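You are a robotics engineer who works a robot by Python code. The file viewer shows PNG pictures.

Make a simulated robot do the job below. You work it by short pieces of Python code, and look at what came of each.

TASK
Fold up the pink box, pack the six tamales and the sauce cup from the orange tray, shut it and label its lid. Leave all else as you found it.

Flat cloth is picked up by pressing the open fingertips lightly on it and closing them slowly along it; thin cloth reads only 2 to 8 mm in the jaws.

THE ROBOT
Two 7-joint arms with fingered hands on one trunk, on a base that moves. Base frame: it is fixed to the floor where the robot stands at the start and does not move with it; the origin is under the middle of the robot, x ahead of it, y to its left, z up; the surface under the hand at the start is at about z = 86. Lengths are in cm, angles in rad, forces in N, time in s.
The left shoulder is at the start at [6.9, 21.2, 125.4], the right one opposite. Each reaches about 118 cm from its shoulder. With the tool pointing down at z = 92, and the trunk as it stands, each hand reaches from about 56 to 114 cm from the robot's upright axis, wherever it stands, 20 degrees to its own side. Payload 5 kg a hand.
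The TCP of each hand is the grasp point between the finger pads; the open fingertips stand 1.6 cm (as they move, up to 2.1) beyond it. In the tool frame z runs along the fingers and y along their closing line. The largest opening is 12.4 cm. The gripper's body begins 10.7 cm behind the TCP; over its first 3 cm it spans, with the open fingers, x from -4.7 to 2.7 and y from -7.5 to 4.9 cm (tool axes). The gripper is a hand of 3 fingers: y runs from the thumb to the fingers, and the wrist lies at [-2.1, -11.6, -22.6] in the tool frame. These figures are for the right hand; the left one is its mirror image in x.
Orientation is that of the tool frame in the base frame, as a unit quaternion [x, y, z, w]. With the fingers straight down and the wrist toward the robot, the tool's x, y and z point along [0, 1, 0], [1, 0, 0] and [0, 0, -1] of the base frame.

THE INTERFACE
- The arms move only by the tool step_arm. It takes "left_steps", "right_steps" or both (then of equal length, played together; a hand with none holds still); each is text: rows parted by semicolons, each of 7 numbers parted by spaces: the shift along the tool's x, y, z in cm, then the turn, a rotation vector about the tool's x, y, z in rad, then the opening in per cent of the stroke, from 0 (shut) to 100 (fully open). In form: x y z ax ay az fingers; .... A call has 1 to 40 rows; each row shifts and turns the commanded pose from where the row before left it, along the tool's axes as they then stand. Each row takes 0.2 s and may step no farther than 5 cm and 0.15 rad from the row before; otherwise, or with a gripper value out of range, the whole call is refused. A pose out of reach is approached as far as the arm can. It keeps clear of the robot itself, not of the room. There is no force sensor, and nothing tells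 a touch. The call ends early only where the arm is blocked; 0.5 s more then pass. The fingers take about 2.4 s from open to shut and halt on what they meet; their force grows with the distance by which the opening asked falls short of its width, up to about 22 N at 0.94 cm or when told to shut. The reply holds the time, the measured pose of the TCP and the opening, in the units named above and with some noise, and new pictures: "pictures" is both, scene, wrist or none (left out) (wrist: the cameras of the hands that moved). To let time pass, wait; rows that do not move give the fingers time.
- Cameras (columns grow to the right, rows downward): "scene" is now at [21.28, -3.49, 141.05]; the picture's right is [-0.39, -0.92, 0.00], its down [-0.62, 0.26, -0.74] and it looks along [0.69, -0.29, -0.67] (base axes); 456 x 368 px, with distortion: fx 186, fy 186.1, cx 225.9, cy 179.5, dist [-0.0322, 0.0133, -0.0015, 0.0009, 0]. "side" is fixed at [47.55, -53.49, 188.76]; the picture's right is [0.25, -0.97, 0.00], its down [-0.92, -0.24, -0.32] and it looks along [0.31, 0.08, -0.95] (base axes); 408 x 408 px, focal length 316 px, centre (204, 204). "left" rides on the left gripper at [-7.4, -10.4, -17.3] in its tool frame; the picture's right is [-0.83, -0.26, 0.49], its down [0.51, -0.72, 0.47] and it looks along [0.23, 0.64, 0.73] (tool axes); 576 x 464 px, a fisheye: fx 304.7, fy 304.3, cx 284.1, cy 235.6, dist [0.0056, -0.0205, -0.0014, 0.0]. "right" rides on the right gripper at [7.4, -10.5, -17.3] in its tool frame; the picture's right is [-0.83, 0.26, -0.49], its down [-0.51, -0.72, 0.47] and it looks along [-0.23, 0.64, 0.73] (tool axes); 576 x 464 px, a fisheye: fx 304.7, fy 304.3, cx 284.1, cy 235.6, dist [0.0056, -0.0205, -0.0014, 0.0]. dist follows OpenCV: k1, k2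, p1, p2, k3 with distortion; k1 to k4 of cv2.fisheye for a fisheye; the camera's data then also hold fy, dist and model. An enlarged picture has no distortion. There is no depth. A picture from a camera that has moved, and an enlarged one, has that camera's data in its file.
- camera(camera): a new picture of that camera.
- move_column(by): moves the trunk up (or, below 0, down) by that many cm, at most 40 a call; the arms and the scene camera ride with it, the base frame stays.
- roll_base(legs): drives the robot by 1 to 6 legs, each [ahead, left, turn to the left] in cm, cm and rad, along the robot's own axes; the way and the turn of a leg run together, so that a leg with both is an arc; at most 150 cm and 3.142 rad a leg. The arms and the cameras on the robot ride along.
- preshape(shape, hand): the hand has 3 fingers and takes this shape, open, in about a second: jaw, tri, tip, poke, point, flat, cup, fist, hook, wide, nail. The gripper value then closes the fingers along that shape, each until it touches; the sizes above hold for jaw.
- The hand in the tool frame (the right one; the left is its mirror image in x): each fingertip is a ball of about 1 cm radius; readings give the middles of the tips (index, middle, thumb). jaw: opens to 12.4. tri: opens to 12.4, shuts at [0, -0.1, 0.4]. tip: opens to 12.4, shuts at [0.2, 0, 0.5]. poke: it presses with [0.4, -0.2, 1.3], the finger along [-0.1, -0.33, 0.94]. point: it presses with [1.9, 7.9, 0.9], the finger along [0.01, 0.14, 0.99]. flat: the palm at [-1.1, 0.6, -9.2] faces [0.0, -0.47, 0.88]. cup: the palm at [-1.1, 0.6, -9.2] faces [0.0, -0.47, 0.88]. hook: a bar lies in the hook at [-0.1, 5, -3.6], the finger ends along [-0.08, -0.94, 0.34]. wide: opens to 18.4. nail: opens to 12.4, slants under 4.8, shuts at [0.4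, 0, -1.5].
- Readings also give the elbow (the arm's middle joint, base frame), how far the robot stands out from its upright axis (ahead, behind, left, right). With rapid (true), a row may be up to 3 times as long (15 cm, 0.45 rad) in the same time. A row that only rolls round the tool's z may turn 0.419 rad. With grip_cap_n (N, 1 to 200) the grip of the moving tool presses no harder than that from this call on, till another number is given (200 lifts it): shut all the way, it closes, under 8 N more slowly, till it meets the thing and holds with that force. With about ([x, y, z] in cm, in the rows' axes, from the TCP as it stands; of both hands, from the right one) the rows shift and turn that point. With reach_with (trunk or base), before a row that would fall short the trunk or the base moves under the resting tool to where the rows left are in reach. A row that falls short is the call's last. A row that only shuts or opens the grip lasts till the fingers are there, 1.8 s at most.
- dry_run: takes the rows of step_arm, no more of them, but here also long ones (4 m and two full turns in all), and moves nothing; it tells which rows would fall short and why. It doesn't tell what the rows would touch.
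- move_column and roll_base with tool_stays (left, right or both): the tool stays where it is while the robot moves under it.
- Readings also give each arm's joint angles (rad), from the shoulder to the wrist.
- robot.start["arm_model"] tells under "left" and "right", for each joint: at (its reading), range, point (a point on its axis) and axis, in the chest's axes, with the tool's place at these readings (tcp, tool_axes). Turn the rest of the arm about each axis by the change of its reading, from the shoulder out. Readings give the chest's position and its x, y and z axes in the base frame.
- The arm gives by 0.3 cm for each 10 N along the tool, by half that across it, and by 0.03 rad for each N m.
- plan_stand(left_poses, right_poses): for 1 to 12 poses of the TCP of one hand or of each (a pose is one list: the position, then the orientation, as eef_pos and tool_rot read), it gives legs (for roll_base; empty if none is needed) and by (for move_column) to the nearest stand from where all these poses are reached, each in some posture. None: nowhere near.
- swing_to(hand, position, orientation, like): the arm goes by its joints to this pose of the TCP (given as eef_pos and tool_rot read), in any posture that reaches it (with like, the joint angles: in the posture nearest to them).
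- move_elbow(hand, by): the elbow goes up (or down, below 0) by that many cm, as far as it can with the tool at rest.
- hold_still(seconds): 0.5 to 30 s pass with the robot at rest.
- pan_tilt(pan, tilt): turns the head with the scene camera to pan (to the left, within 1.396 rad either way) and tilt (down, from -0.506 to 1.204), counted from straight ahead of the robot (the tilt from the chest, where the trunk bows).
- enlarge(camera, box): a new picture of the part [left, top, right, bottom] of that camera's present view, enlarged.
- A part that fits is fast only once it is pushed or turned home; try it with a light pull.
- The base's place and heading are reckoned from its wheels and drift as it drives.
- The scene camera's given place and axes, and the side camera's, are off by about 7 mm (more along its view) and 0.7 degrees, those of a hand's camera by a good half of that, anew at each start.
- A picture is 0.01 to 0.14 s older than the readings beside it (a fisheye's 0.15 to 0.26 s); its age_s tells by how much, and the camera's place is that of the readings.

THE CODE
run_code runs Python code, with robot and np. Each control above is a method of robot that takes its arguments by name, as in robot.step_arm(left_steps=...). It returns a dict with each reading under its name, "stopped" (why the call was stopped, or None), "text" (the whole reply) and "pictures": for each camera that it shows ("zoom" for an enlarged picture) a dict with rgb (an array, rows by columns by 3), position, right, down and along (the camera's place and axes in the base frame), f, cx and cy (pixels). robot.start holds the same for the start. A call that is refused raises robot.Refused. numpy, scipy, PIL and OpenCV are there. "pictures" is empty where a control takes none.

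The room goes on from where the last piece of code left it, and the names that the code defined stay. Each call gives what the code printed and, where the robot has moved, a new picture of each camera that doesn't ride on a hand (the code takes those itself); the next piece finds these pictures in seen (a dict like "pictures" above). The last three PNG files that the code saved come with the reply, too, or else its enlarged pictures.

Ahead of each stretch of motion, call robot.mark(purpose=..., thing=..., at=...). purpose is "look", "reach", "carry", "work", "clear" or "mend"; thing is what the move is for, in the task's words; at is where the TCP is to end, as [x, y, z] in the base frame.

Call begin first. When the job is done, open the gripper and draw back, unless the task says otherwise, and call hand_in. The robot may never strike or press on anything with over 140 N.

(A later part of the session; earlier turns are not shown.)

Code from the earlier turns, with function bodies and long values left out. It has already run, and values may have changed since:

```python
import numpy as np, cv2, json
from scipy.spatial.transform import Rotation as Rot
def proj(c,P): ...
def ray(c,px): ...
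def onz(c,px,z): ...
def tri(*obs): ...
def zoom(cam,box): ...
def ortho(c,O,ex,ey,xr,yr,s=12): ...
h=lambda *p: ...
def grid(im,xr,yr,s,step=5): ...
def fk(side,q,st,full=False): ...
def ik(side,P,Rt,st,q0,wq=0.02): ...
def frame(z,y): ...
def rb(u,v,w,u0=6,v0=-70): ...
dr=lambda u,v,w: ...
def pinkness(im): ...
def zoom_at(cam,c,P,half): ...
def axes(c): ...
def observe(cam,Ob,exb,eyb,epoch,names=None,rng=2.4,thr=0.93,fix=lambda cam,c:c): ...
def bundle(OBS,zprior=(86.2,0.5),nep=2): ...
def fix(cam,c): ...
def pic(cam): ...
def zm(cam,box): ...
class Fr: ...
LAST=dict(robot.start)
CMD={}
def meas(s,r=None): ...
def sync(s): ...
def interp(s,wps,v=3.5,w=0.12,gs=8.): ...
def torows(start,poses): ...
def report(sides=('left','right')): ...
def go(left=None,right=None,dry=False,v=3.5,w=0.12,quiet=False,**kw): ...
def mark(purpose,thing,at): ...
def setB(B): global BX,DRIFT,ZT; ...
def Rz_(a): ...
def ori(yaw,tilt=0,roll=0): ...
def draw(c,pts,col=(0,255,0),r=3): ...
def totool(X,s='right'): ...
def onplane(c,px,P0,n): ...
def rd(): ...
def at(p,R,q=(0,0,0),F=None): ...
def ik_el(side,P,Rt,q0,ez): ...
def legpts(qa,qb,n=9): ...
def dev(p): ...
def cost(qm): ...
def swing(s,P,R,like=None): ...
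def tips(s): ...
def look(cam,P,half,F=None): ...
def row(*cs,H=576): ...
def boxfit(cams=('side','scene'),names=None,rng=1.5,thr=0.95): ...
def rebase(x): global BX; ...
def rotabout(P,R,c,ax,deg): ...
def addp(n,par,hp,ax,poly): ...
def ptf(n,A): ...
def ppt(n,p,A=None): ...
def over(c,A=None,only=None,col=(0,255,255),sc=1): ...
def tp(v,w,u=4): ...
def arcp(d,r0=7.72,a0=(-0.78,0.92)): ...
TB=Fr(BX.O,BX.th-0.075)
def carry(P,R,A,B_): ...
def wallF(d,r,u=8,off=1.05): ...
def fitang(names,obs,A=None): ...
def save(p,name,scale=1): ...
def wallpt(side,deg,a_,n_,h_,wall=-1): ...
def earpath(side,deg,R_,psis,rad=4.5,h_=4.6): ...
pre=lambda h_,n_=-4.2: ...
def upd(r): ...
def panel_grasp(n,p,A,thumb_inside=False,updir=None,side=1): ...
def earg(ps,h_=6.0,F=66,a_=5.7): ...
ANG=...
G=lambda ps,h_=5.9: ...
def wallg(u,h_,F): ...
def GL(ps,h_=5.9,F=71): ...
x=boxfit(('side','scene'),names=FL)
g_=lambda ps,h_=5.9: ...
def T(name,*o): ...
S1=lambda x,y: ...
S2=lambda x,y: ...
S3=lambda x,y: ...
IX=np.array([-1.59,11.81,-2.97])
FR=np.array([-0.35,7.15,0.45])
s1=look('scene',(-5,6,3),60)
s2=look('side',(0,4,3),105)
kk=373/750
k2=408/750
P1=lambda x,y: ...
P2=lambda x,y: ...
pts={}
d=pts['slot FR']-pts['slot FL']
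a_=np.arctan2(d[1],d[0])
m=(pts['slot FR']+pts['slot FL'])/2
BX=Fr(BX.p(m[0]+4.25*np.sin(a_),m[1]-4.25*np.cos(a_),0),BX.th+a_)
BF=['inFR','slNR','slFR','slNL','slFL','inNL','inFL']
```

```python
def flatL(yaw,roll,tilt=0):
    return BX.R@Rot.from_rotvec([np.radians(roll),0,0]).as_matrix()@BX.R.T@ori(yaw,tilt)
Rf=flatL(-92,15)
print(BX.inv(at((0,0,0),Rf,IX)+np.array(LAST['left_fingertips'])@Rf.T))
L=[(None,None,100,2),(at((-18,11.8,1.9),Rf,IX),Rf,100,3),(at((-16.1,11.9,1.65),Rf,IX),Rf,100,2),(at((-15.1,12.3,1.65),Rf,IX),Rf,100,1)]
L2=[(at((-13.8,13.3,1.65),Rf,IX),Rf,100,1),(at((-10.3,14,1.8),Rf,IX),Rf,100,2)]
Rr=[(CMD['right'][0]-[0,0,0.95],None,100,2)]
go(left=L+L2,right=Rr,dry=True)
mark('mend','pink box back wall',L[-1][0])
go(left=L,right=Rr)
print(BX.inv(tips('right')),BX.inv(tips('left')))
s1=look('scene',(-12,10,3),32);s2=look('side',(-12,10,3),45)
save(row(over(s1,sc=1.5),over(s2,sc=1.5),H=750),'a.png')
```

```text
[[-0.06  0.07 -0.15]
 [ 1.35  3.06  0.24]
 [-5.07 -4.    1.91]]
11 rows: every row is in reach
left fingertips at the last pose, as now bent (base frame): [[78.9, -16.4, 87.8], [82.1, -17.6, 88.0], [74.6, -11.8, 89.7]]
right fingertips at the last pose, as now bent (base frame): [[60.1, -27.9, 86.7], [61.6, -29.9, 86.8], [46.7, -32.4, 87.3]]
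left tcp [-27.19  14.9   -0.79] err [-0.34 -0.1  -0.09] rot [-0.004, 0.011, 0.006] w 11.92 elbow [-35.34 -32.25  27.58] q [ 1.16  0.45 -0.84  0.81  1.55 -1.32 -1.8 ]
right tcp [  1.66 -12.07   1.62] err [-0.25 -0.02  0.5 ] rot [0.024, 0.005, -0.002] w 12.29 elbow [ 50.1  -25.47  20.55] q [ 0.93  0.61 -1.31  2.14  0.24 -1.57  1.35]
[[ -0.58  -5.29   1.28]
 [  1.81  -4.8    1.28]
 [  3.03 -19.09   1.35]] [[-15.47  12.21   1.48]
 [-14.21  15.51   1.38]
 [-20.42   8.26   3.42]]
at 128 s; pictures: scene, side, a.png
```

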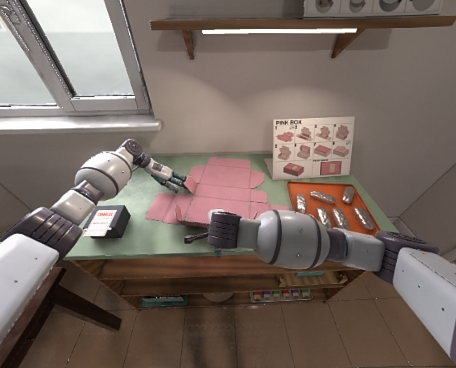

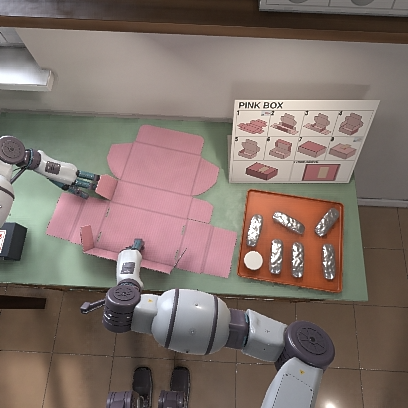

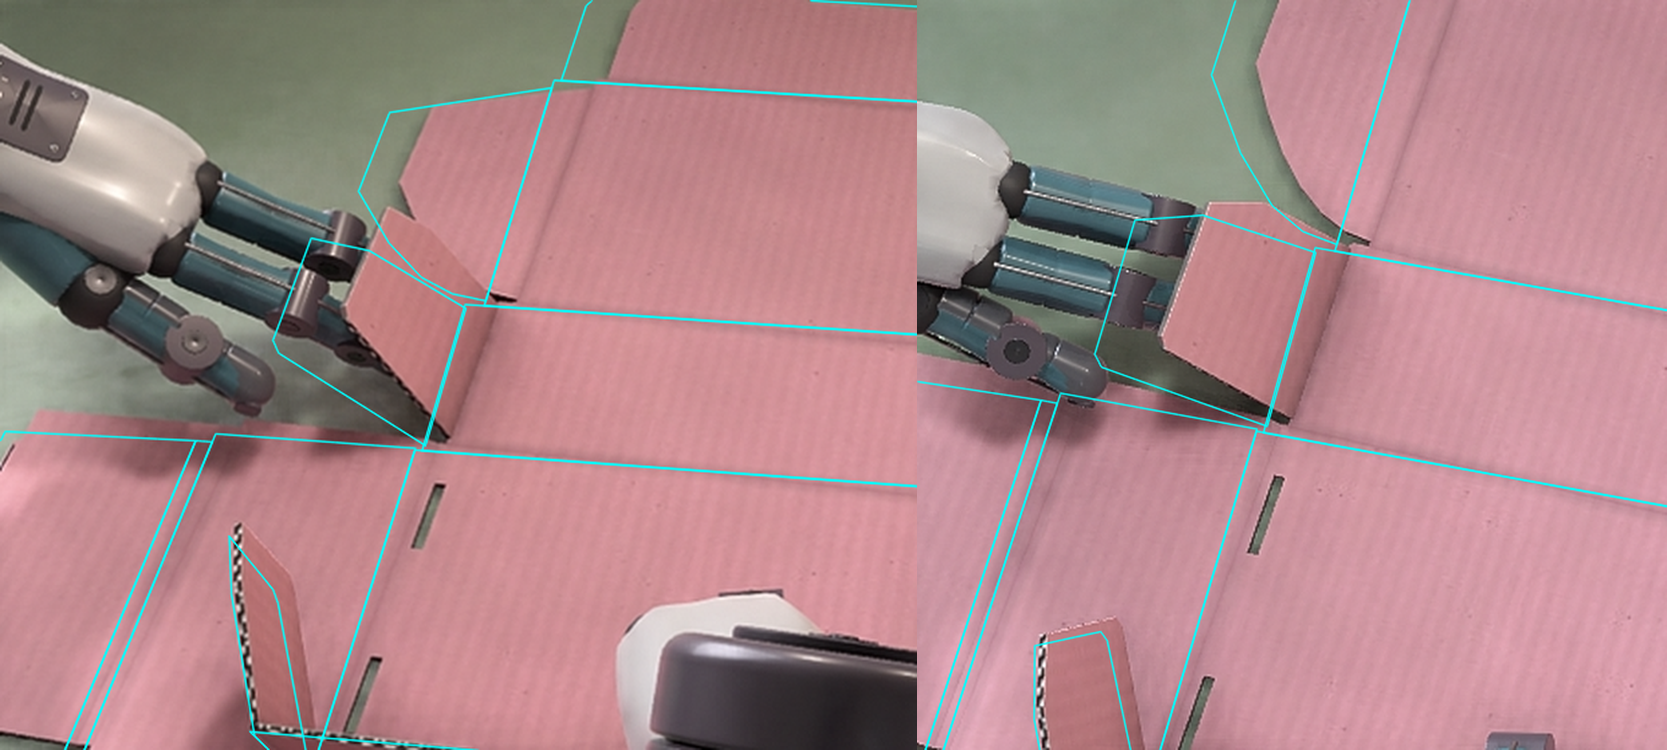

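```python
BX=Fr(BX.p(0.25,0,0),BX.th-0.035)
FL2=BF+['flAR','flBR','lidCR','notchR','tuckR','earFR','oFR','flAL','lidCL','tuckL']
x=boxfit(('side','scene'),names=FL2,rng=1.4,thr=0.93);rebase(x);print(TB.inv(BX.O),BX.th)
Rf=flatL(-86,15)
MX=np.array([1.51,12.55,-1.82])
def earflat(ps,a_=5.9):
    t=np.radians(ps);return (-13.5-a_*np.cos(t)-1.1*np.sin(t),14.0,0.13+a_*np.sin(t)-1.1*np.cos(t))
L=[(at(earflat(p_,a_),Rf,MX),Rf,100,1) for p_,a_ in [(55,4),(60,5.8),(78,5.9),(96,5.9),(112,5.9),(128,5.9),(143,5.9)]]
Rr=[(CMD['right'][0]-[0,0,0.25],None,100,1)]
mark('work','pink box back left ear',L[-1][0])
go(left=L,right=Rr)
print(BX.inv(tips('left')))
ANG.update(B=0,lid=0,eBL=143)
s1=look('scene',(-12,10,3),32);s2=look('right',(-12,12,3),60)
save(row(over(s1,sc=1.5),over(s2,sc=1.5,only=['eBL','B']),H=750),'a.png')
```

```text
shift [0.31 0.08] turn -0.0092 n 32 res 0.065
[ 5.74 -3.94  0.  ] 0.03058991728448883
left tcp [-21.98  12.19   2.03] err [-0.11  0.02 -0.15] rot [-0.001, -0.001, 0.004] w 11.92 elbow [-36.13 -36.45  25.68] q [ 1.1   0.5  -0.84  1.07  1.54 -1.26 -1.57]
right tcp [  1.67 -12.08   1.6 ] err [-0.21 -0.03  0.73] rot [0.032, 0.007, -0.006] w 12.35 elbow [ 50.59 -22.8   20.58] q [ 0.93  0.61 -1.32  2.14  0.23 -1.57  1.36]
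[[-10.15  10.66   4.75]
 [ -9.36  14.02   4.77]
 [-14.76   6.23   6.5 ]]
at 131 s; pictures: scene, side, a.png
```

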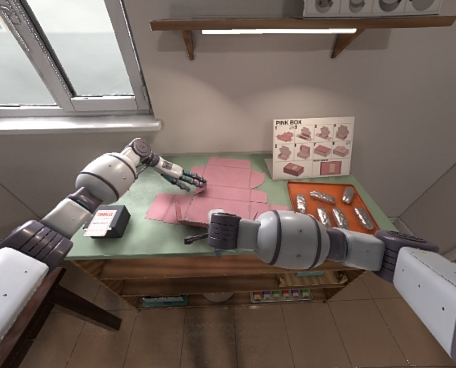

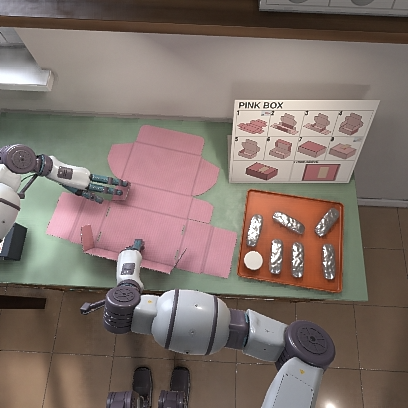

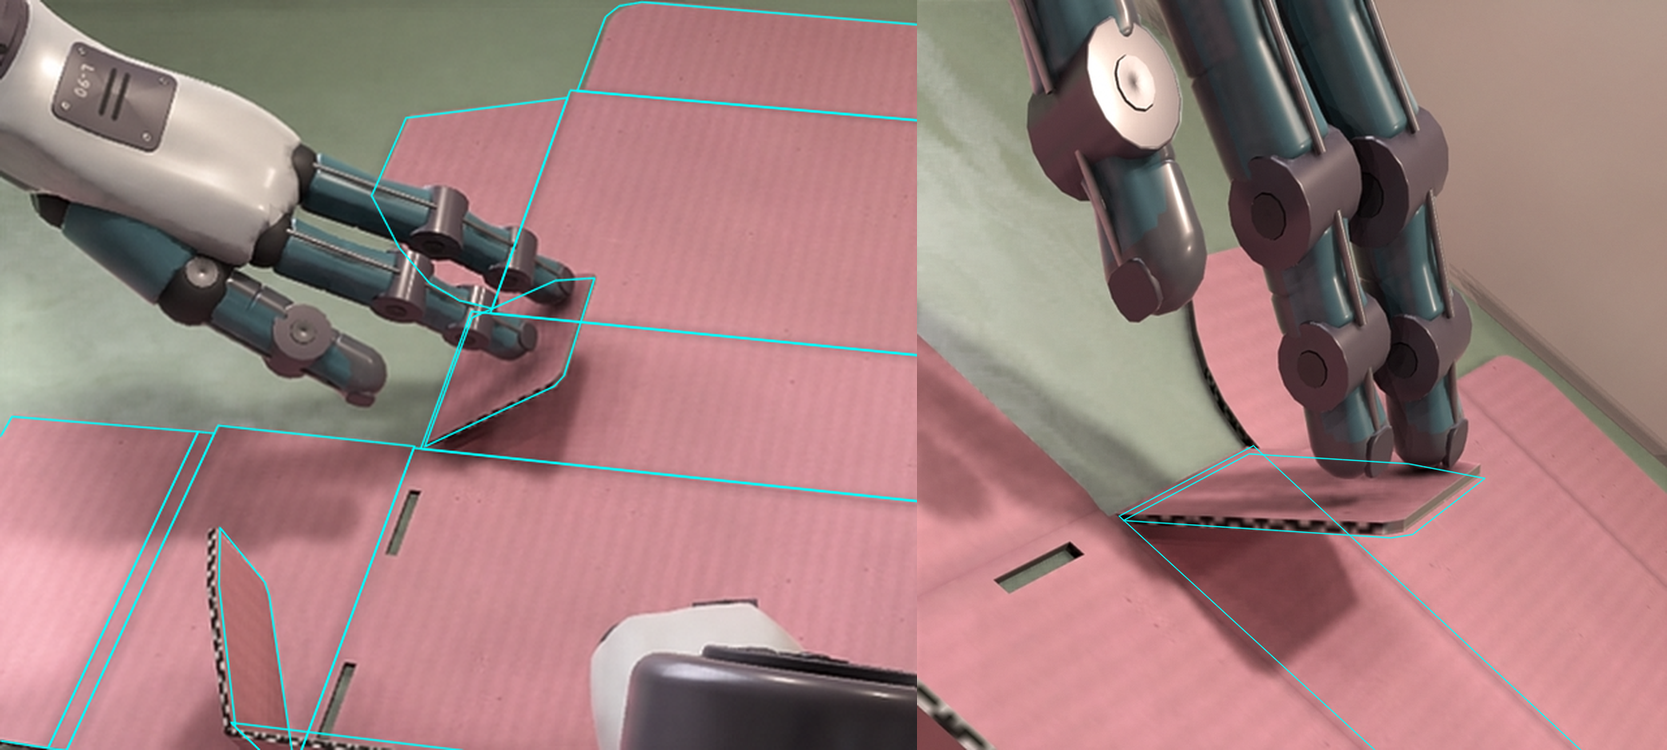

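```python
go(left=[(at(earflat(156),Rf,MX),Rf,100,2)])
print(BX.inv(tips('left')))
s2=look('right',(-12,12,3),50);i1=over(dict(s2,rgb=over(s2,dict(ANG,eBL=156),only=['eBL'],col=(255,255,0))),only=['eBL'])
Rg=ori(-90)
mark('clear','pink box back left ear',BX.p(-15,13.7,12))
go(left=[(at(earflat(p_,6.2),Rf,MX),Rf,100,1) for p_ in (130,100,70)]+[(at((-21,14,9),Rf,MX),Rf,100,1)],quiet=True)
save(row(i1,over(look('right',(-12,12,3),50),dict(ANG,eBL=71),only=['eBL']),H=750),'a.png')
```

```text
left tcp [-21.05  12.15   1.1 ] err [-0.08 -0.02 -0.06] rot [0.001, 0.003, 0.005] w 11.92 elbow [-35.32 -36.39  25.17] q [ 1.09  0.49 -0.84  1.07  1.53 -1.24 -1.57]
[[ -9.21  10.63   3.77]
 [ -7.98  13.94   4.08]
 [-13.81   6.19   5.53]]
Traceback (most recent call last):
  File "code76", line 6, in <module>
    go(left=[(at(earflat(p_,6.2),Rf,MX),Rf,100,1) for p_ in (130,100,70)]+[(at((-21,14,9),Rf,MX),Rf,100,1)],quiet=True)
    ~~^^^^^^^^^^^^^^^^^^^^^^^^^^^^^^^^^^^^^^^^^^^^^^^^^^^^^^^^^^^^^^^^^^^^^^^^^^^^^^^^^^^^^^^^^^^^^^^^^^^^^^^^^^^^^^^^^
  File "code10", line 45, in go
    r=upd(robot.step_arm(**{s+'_steps':torows(CMD[s],ps[s][i:i+40]) for s in ps},**kw))
          ~~~~~~~~~~~~~~^^^^^^^^^^^^^^^^^^^^^^^^^^^^^^^^^^^^^^^^^^^^^^^^^^^^^^^^^^^^^^
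Refused: row 4 steps farther than a row can; nothing moved
at 132 s; pictures: scene, side, 1525_zoom.png
```

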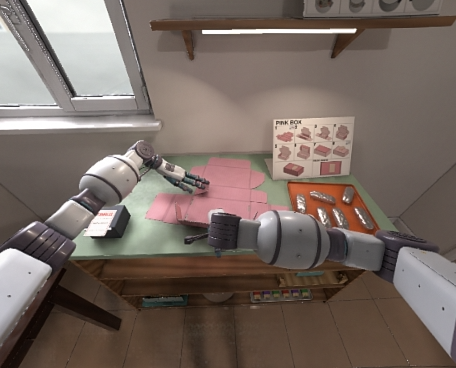

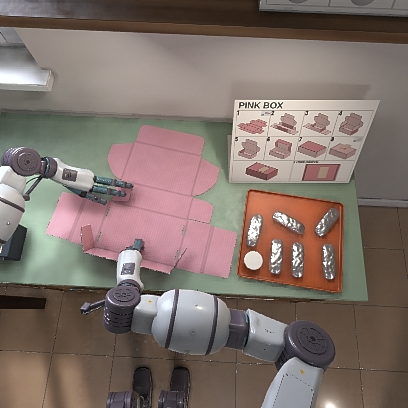

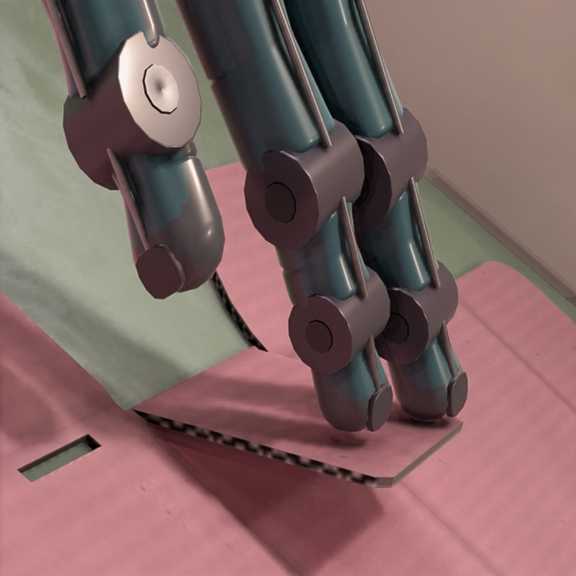

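```python
s2=look('right',(-12,12,3),50);s1=look('scene',(-10,12,3),31)
A=fitang(['eBL'],[('eBL',(-21.2,14.6),s2,(462,431)),('eBL',(-21.2,8.9),s2,(390,487))]);print(LAST['left_fingertips'])
save(row(over(s2,A,only=['eBL','B']),over(s1,A,only=['eBL','B'],sc=1.5),H=750),'a.png')
```

```text
{'eBL': 155.7} [-0.04 -0.01  0.11  0.03]
[[-1.65, 11.74, -3.02], [1.53, 13.21, -2.46], [-5.13, 6.86, -5.85]]
at 132 s; pictures: a.png
```

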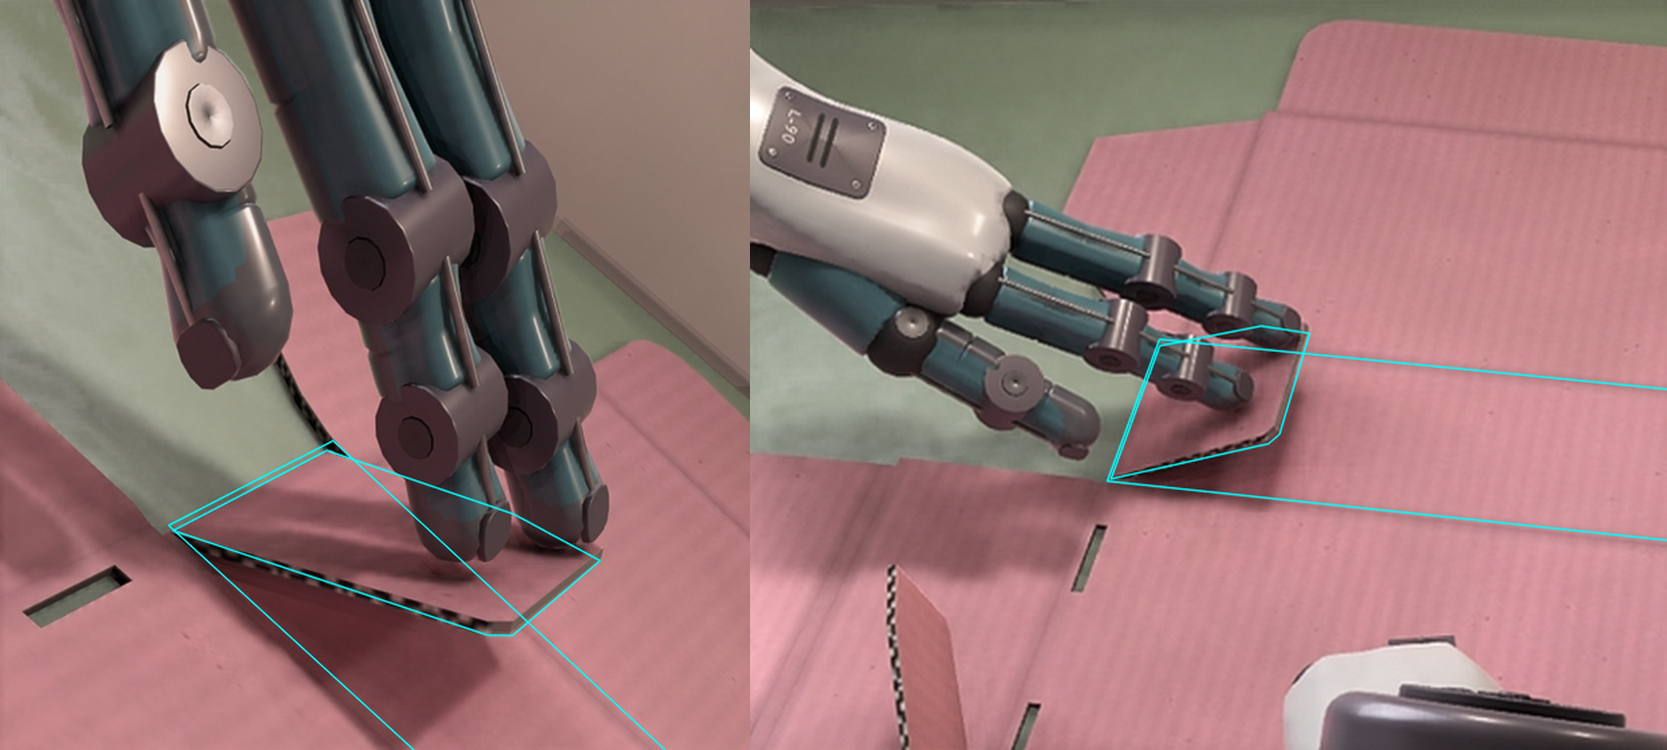

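```python
mark('work','pink box back left ear',at(earflat(167),Rf,MX))
go(left=[(at(earflat(167,5.7),Rf,MX),Rf,100,2)])
print(BX.inv(tips('left')),LAST['left_fingertips'])
s2=look('right',(-12,12,3),50);i1=over(dict(s2,rgb=over(s2,dict(ANG,eBL=165),only=['eBL'],col=(255,255,0))),dict(ANG,eBL=155),only=['eBL'])
mark('clear','pink box back left ear',BX.p(-30,13.7,9))
go(left=[(at(earflat(p_,6.0),Rf,MX),Rf,100,1) for p_ in (140,110,80)]+[(at((-19,14,9),Rf,MX),Rf,100,2)],quiet=True)
save(row(i1,over(look('right',(-12,12,3),50),dict(ANG,eBL=90),only=['eBL']),H=750),'a.png')
```

```text
left tcp [-20.71  12.33   0.  ] err [-0.11  0.16 -0.11] rot [-0.001, -0.001, 0.004] w 11.92 elbow [-35.29 -36.19  24.77] q [ 1.08  0.48 -0.84  1.05  1.53 -1.24 -1.58]
[[ -8.88  10.81   2.72]
 [ -7.77  14.09   2.97]
 [-13.49   6.37   4.47]] [[-1.65, 11.74, -3.02], [1.49, 13.09, -2.41], [-5.13, 6.86, -5.85]]
at 134 s; pictures: scene, side, a.png
```

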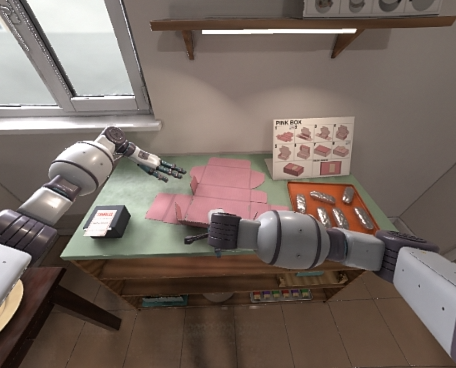

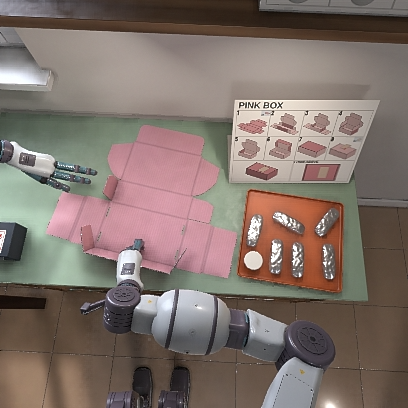

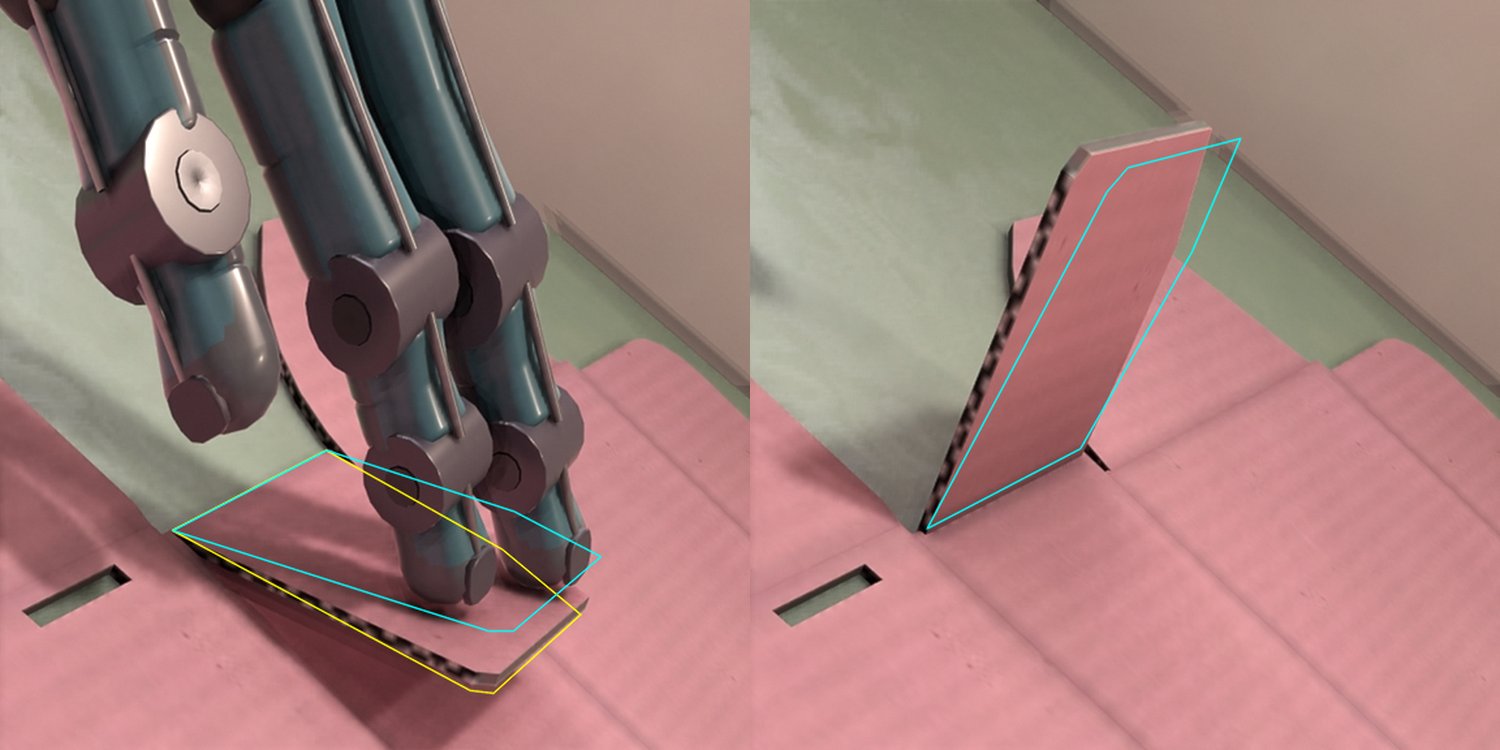

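```python
ANG.update(eBL=85,B=0,lid=0)
r=upd(robot.preshape(shape='jaw',hand='left'));sync('left');CMD['left'][2]=100
Rg=ori(-90);PIN=np.array([-13.65,13.5,5.6])
L=[(BX.p(-21,13.5,13),Rg,62,5),(BX.p(-13.9,13.5,11.5),Rg,36,4),(BX.p(-13.9,13.5,5.6),Rg,30,3),(None,None,0,1)]
go(left=L,dry=True)
mark('reach','pink box back left ear',L[2][0])
go(left=L,grip_cap_n=200);print(LAST['left_fingertips'])
OLD=BX;NEW=Fr(TB.p(0.5,-2,0),0.25)
Pl,Rl=carry(BX.p(PIN),Rg,OLD,NEW)
Rh=ori(0,-1);Pr,Rr_=carry(at((0,-4.5,1.9),Rh,FR),Rh,OLD,NEW)
mark('carry','pink box',Pl)
go(left=[(None,None,0,2),(Pl,Rl,0,6)],right=[(CMD['right'][0]+[0,0,1.7],None,100,2),(Pr,Rr_,100,6)])
BX=NEW;ANG['eBL']=90
x=boxfit(('side','scene'),names=FL2,rng=2,thr=0.93)
save(row(over(look('scene',(-5,6,3),60),sc=1.5),over(look('side',(0,4,3),105),sc=1.5),H=750),'a.png')
```

```text
13 rows: every row is in reach
left fingertips at the last pose, as now bent (base frame): [[78.2, -21.5, 91.4], [80.7, -21.9, 91.2], [77.7, -7.7, 91.2]]
left tcp [-13.73  13.56   5.4 ] err [ 0.17  0.06 -0.2 ] rot [-0.006, -0.002, 0.001] w 0.11 elbow [-28.55 -28.08  30.11] q [ 1.26  0.3  -0.93  0.83  1.55 -1.49 -1.46]
[[-0.92, 0.7, 0.36], [1.57, 0.79, 0.35], [-0.05, -1.1, 0.33]]
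left tcp [-21.81  11.16   5.69] err [-0.04  0.01  0.09] rot [-0.004, -0.0, -0.001] w 0.01 elbow [-35.28 -33.55  28.91] q [ 1.2   0.47 -0.89  0.99  1.56 -1.41 -1.29]
right tcp [ -3.55 -10.6    2.53] err [-0.23 -0.1   0.06] rot [-0.01, -0.0, 0.004] w 12.33 elbow [ 45.19 -21.17  20.1 ] q [ 0.98  0.49 -1.3   2.04  0.29 -1.61  1.35]
shift [-1.12 -0.57] turn -0.0467 n 27 res 0.154
at 143 s; pictures: scene, side, a.png
```

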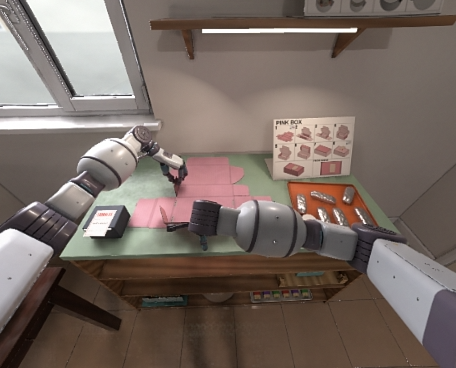

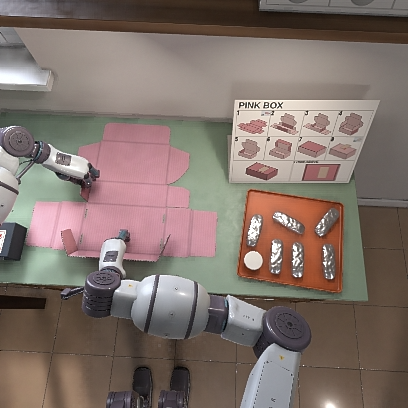

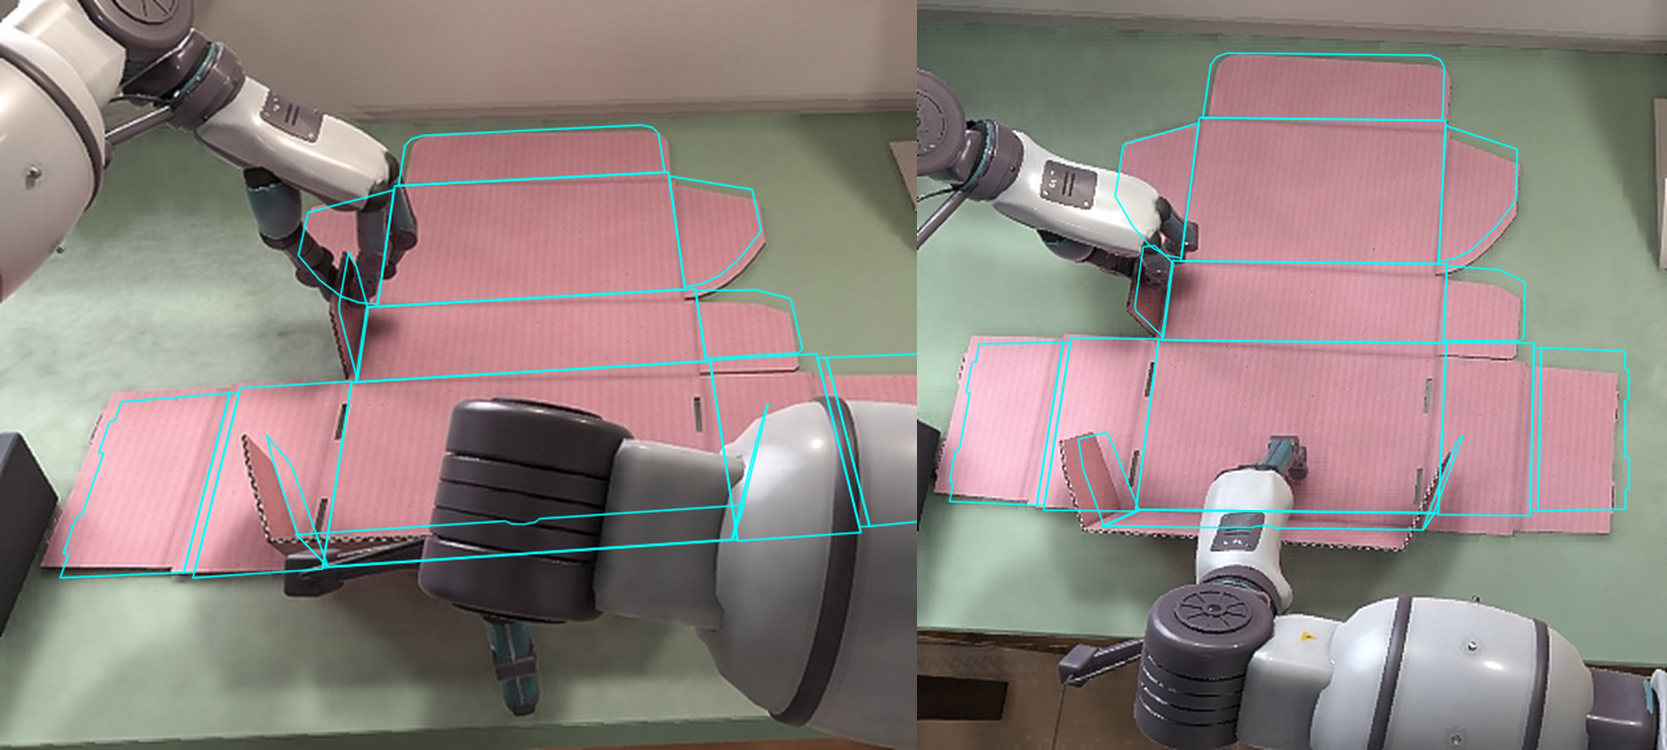

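```python
rebase(x)
Rh=ori(0,-1)
mark('reach','pink box base',at((-1,-4.3,0.3),Rh,FR))
go(right=[(at((-1,-4.3,1.8),Rh,FR),Rh,100,1),(at((-1,-4.3,0.35),Rh,FR),Rh,100,2)])
x=boxfit(('side','scene'),names=FL2,rng=1.2,thr=0.93);rebase(x)
tl=BX.inv(tips('left'));print(tl)
qp=np.array([0,-0.15,0.35]);p0=BX.inv(CMD['left'][0]+CMD['left'][1]@qp);print(p0)
r0=np.hypot(p0[1]-8.2,p0[2]-0.13);a0=np.arctan2(p0[2]-0.13,p0[1]-8.2)
def backp(d,dr=-0.1,roll=None):
    t=a0+np.radians(d);R_=flatL(-90,d*12/90 if roll is None else roll)
    return at((p0[0]+(-13.6-p0[0])*min(1,d/45),8.2+(r0+dr)*np.cos(t),0.13+(r0+dr)*np.sin(t)),R_,qp),R_
L=[(*backp(d),0,1) for d in (5,12,21,31,42,53,63,72,80,86)]
mark('work','pink box back wall',L[-1][0])
go(left=L,grip_cap_n=12);report(['right'])
ANG.update(B=86,lid=0)
save(row(over(look('scene',(-5,6,10),70),sc=1.5),over(pic('right'),sc=1.5),H=750),'a.png')
```

```text
right tcp [ -1.79 -11.47   1.65] err [-0.44 -0.03  0.73] rot [0.019, 0.004, 0.004] w 12.25 elbow [ 44.14 -29.33  18.84] q [ 0.96  0.42 -1.32  2.    0.22 -1.65  1.4 ]
shift [-0.05  0.15] turn 0.0037 n 29 res 0.136
[[-12.46  12.34   5.08]
 [-12.47  14.92   5.16]
 [-14.19  13.17   5.24]]
[-13.22  13.36   5.25]
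left tcp [-13.59   3.22   6.33] err [-0.14 -0.23  0.43] rot [0.001, 0.0, 0.009] w 0.06 elbow [-44.13 -38.86  25.28] q [ 0.98  0.73 -0.84  1.55  1.5  -1.22 -1.18]
right tcp [ -1.77 -11.82   1.62] err [-0.43 -0.23  0.7 ] rot [0.023, 0.002, -0.002] w 12.38 elbow [ 43.99 -29.92  18.86] q [ 0.96  0.42 -1.33  2.    0.21 -1.66  1.41]
at 146 s; pictures: scene, side, a.png
```

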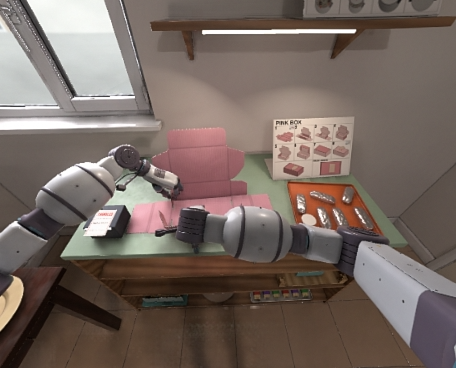

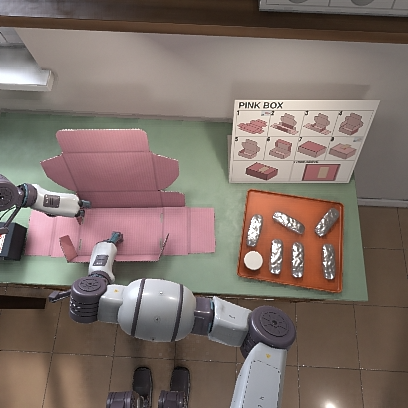

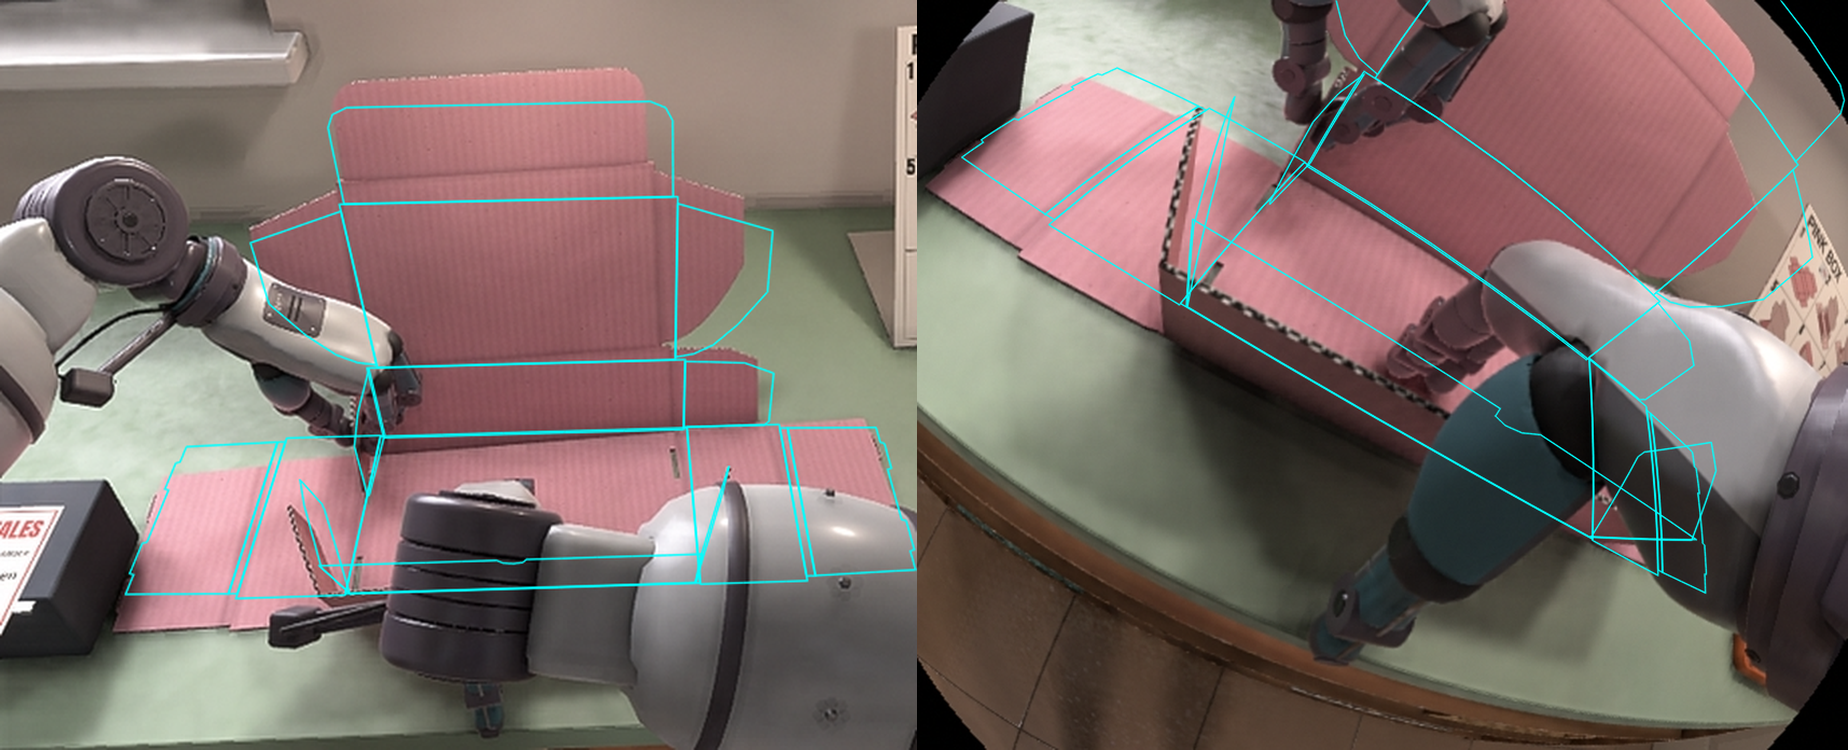

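```python
BX=Fr(BX.p(0,-1.0,0),BX.th+0.06)
BF2=BF+['oFR','oNL','oFL','oNR']
x=boxfit(('side','scene'),names=BF2,rng=1.6,thr=0.9);rebase(x);print(TB.inv(BX.O),BX.th)
s1=look('scene',(-5,6,10),70);s2=look('side',(0,4,5),90)
ANG.update(B=75,lid=-2,F=70)
save(row(over(s1,sc=1.5),over(s2,sc=1.5),H=750),'a.png')
save(row(over(look('right',(-13,5,5),50),only=['eBL','B']),over(look('scene',(-13,4,5),31),only=['eBL','B'],sc=1.5),H=700),'b.png')
print(BX.inv(tips('left')),LAST['left_fingertips'],BX.inv(tips('right')))
```

```text
shift [-0.34 -0.04] turn 0.0138 n 11 res 0.093
[-1.   -3.51  0.  ] 0.2806877687258535
[[-12.12   4.44   5.64]
 [-12.17   6.69   6.28]
 [-14.05   5.46   6.11]] [[-0.87, 0.83, 0.53], [1.45, 0.64, 0.35], [0.09, -1.16, 0.25]] [[ -2.43  -3.51   1.27]
 [ -0.01  -3.24   1.24]
 [ -2.79 -17.75   1.36]]
at 146 s; pictures: a.png, b.png
```

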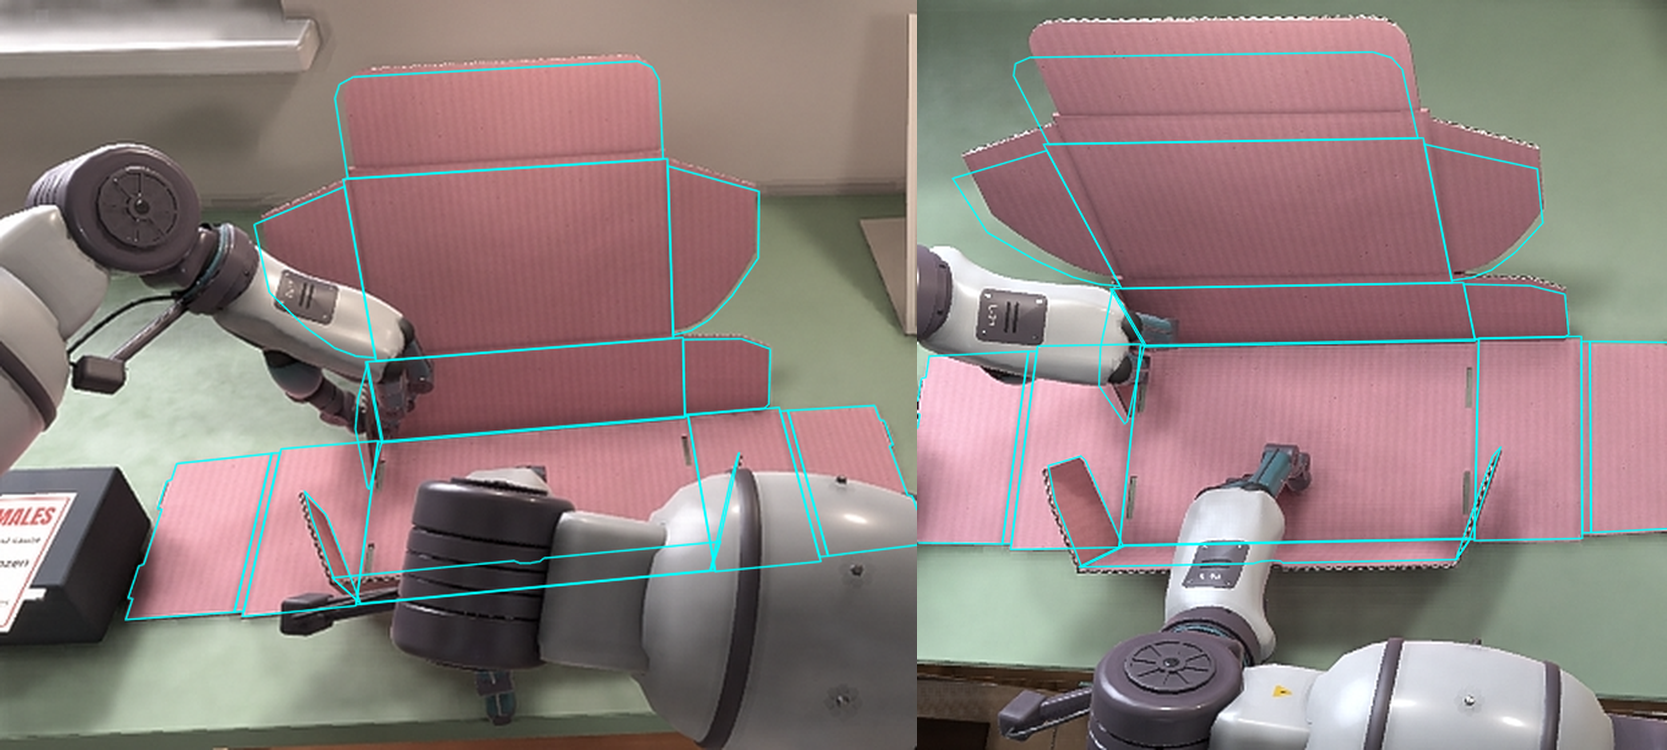

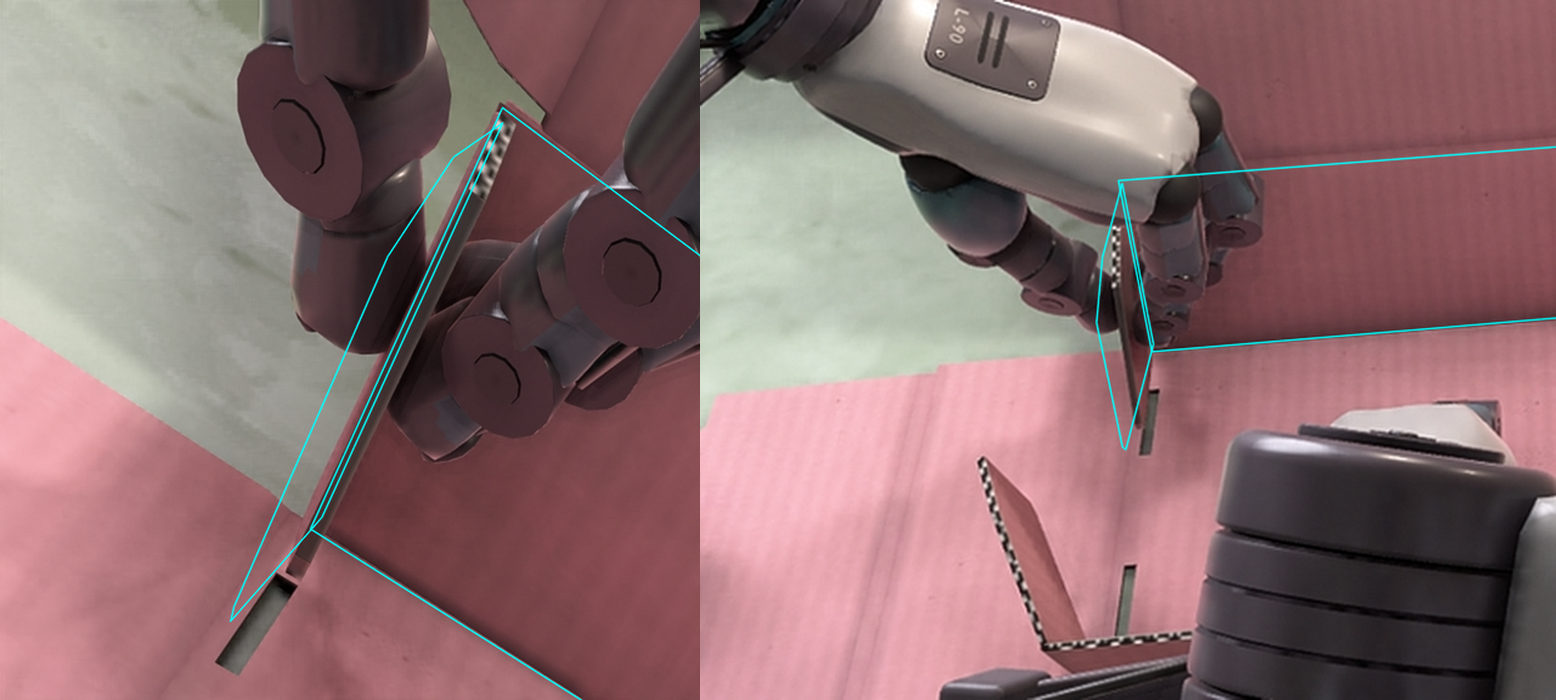

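```python
c1=fix('side',zoom('side',[225,92,385,252]));c2=zm('scene',[265,110,365,192])
save(row(c1,c2,H=816),'b.png')
cB=BX.p(0,8.2,0.13)
P0,R0=CMD['left'][:2];pin=P0+R0@qp
def backq(d,roll):
    p_=rotabout(pin,np.eye(3),cB,BX.R[:,0],d)[0];R_=Rot.from_rotvec(np.radians(roll)*BX.R[:,0]).as_matrix()@R0
    R_=Rot.from_rotvec([0,0,0.074*min(1,d/14)]).as_matrix()@R_
    return p_-R_@qp+BX.d(-0.4,0,0)*min(1,d/14),R_
L=[(*backq(7,6),0,1),(*backq(14,12),0,2)]
mark('work','pink box back wall',L[-1][0])
go(left=L,grip_cap_n=200)
x=boxfit(('side','scene'),names=BF2,rng=1.2,thr=0.9);rebase(x)
ANG.update(B=86,eBL=91)
s1=look('scene',(-5,6,10),70);s2=look('side',(0,4,5),90)
save(row(over(s1,sc=1.5),over(s2,sc=1.5),H=750),'a.png')
```

```text
left tcp [-13.23   4.26   5.59] err [-0.09  0.09  0.52] rot [0.011, 0.004, 0.011] w 0.01 elbow [-49.68 -39.41  24.8 ] q [ 0.86  0.81 -0.81  1.74  1.31 -0.99 -1.1 ]
shift [-0.06  0.  ] turn -0.0007 n 9 res 0.045
at 148 s; pictures: scene, side, b.png, a.png
```

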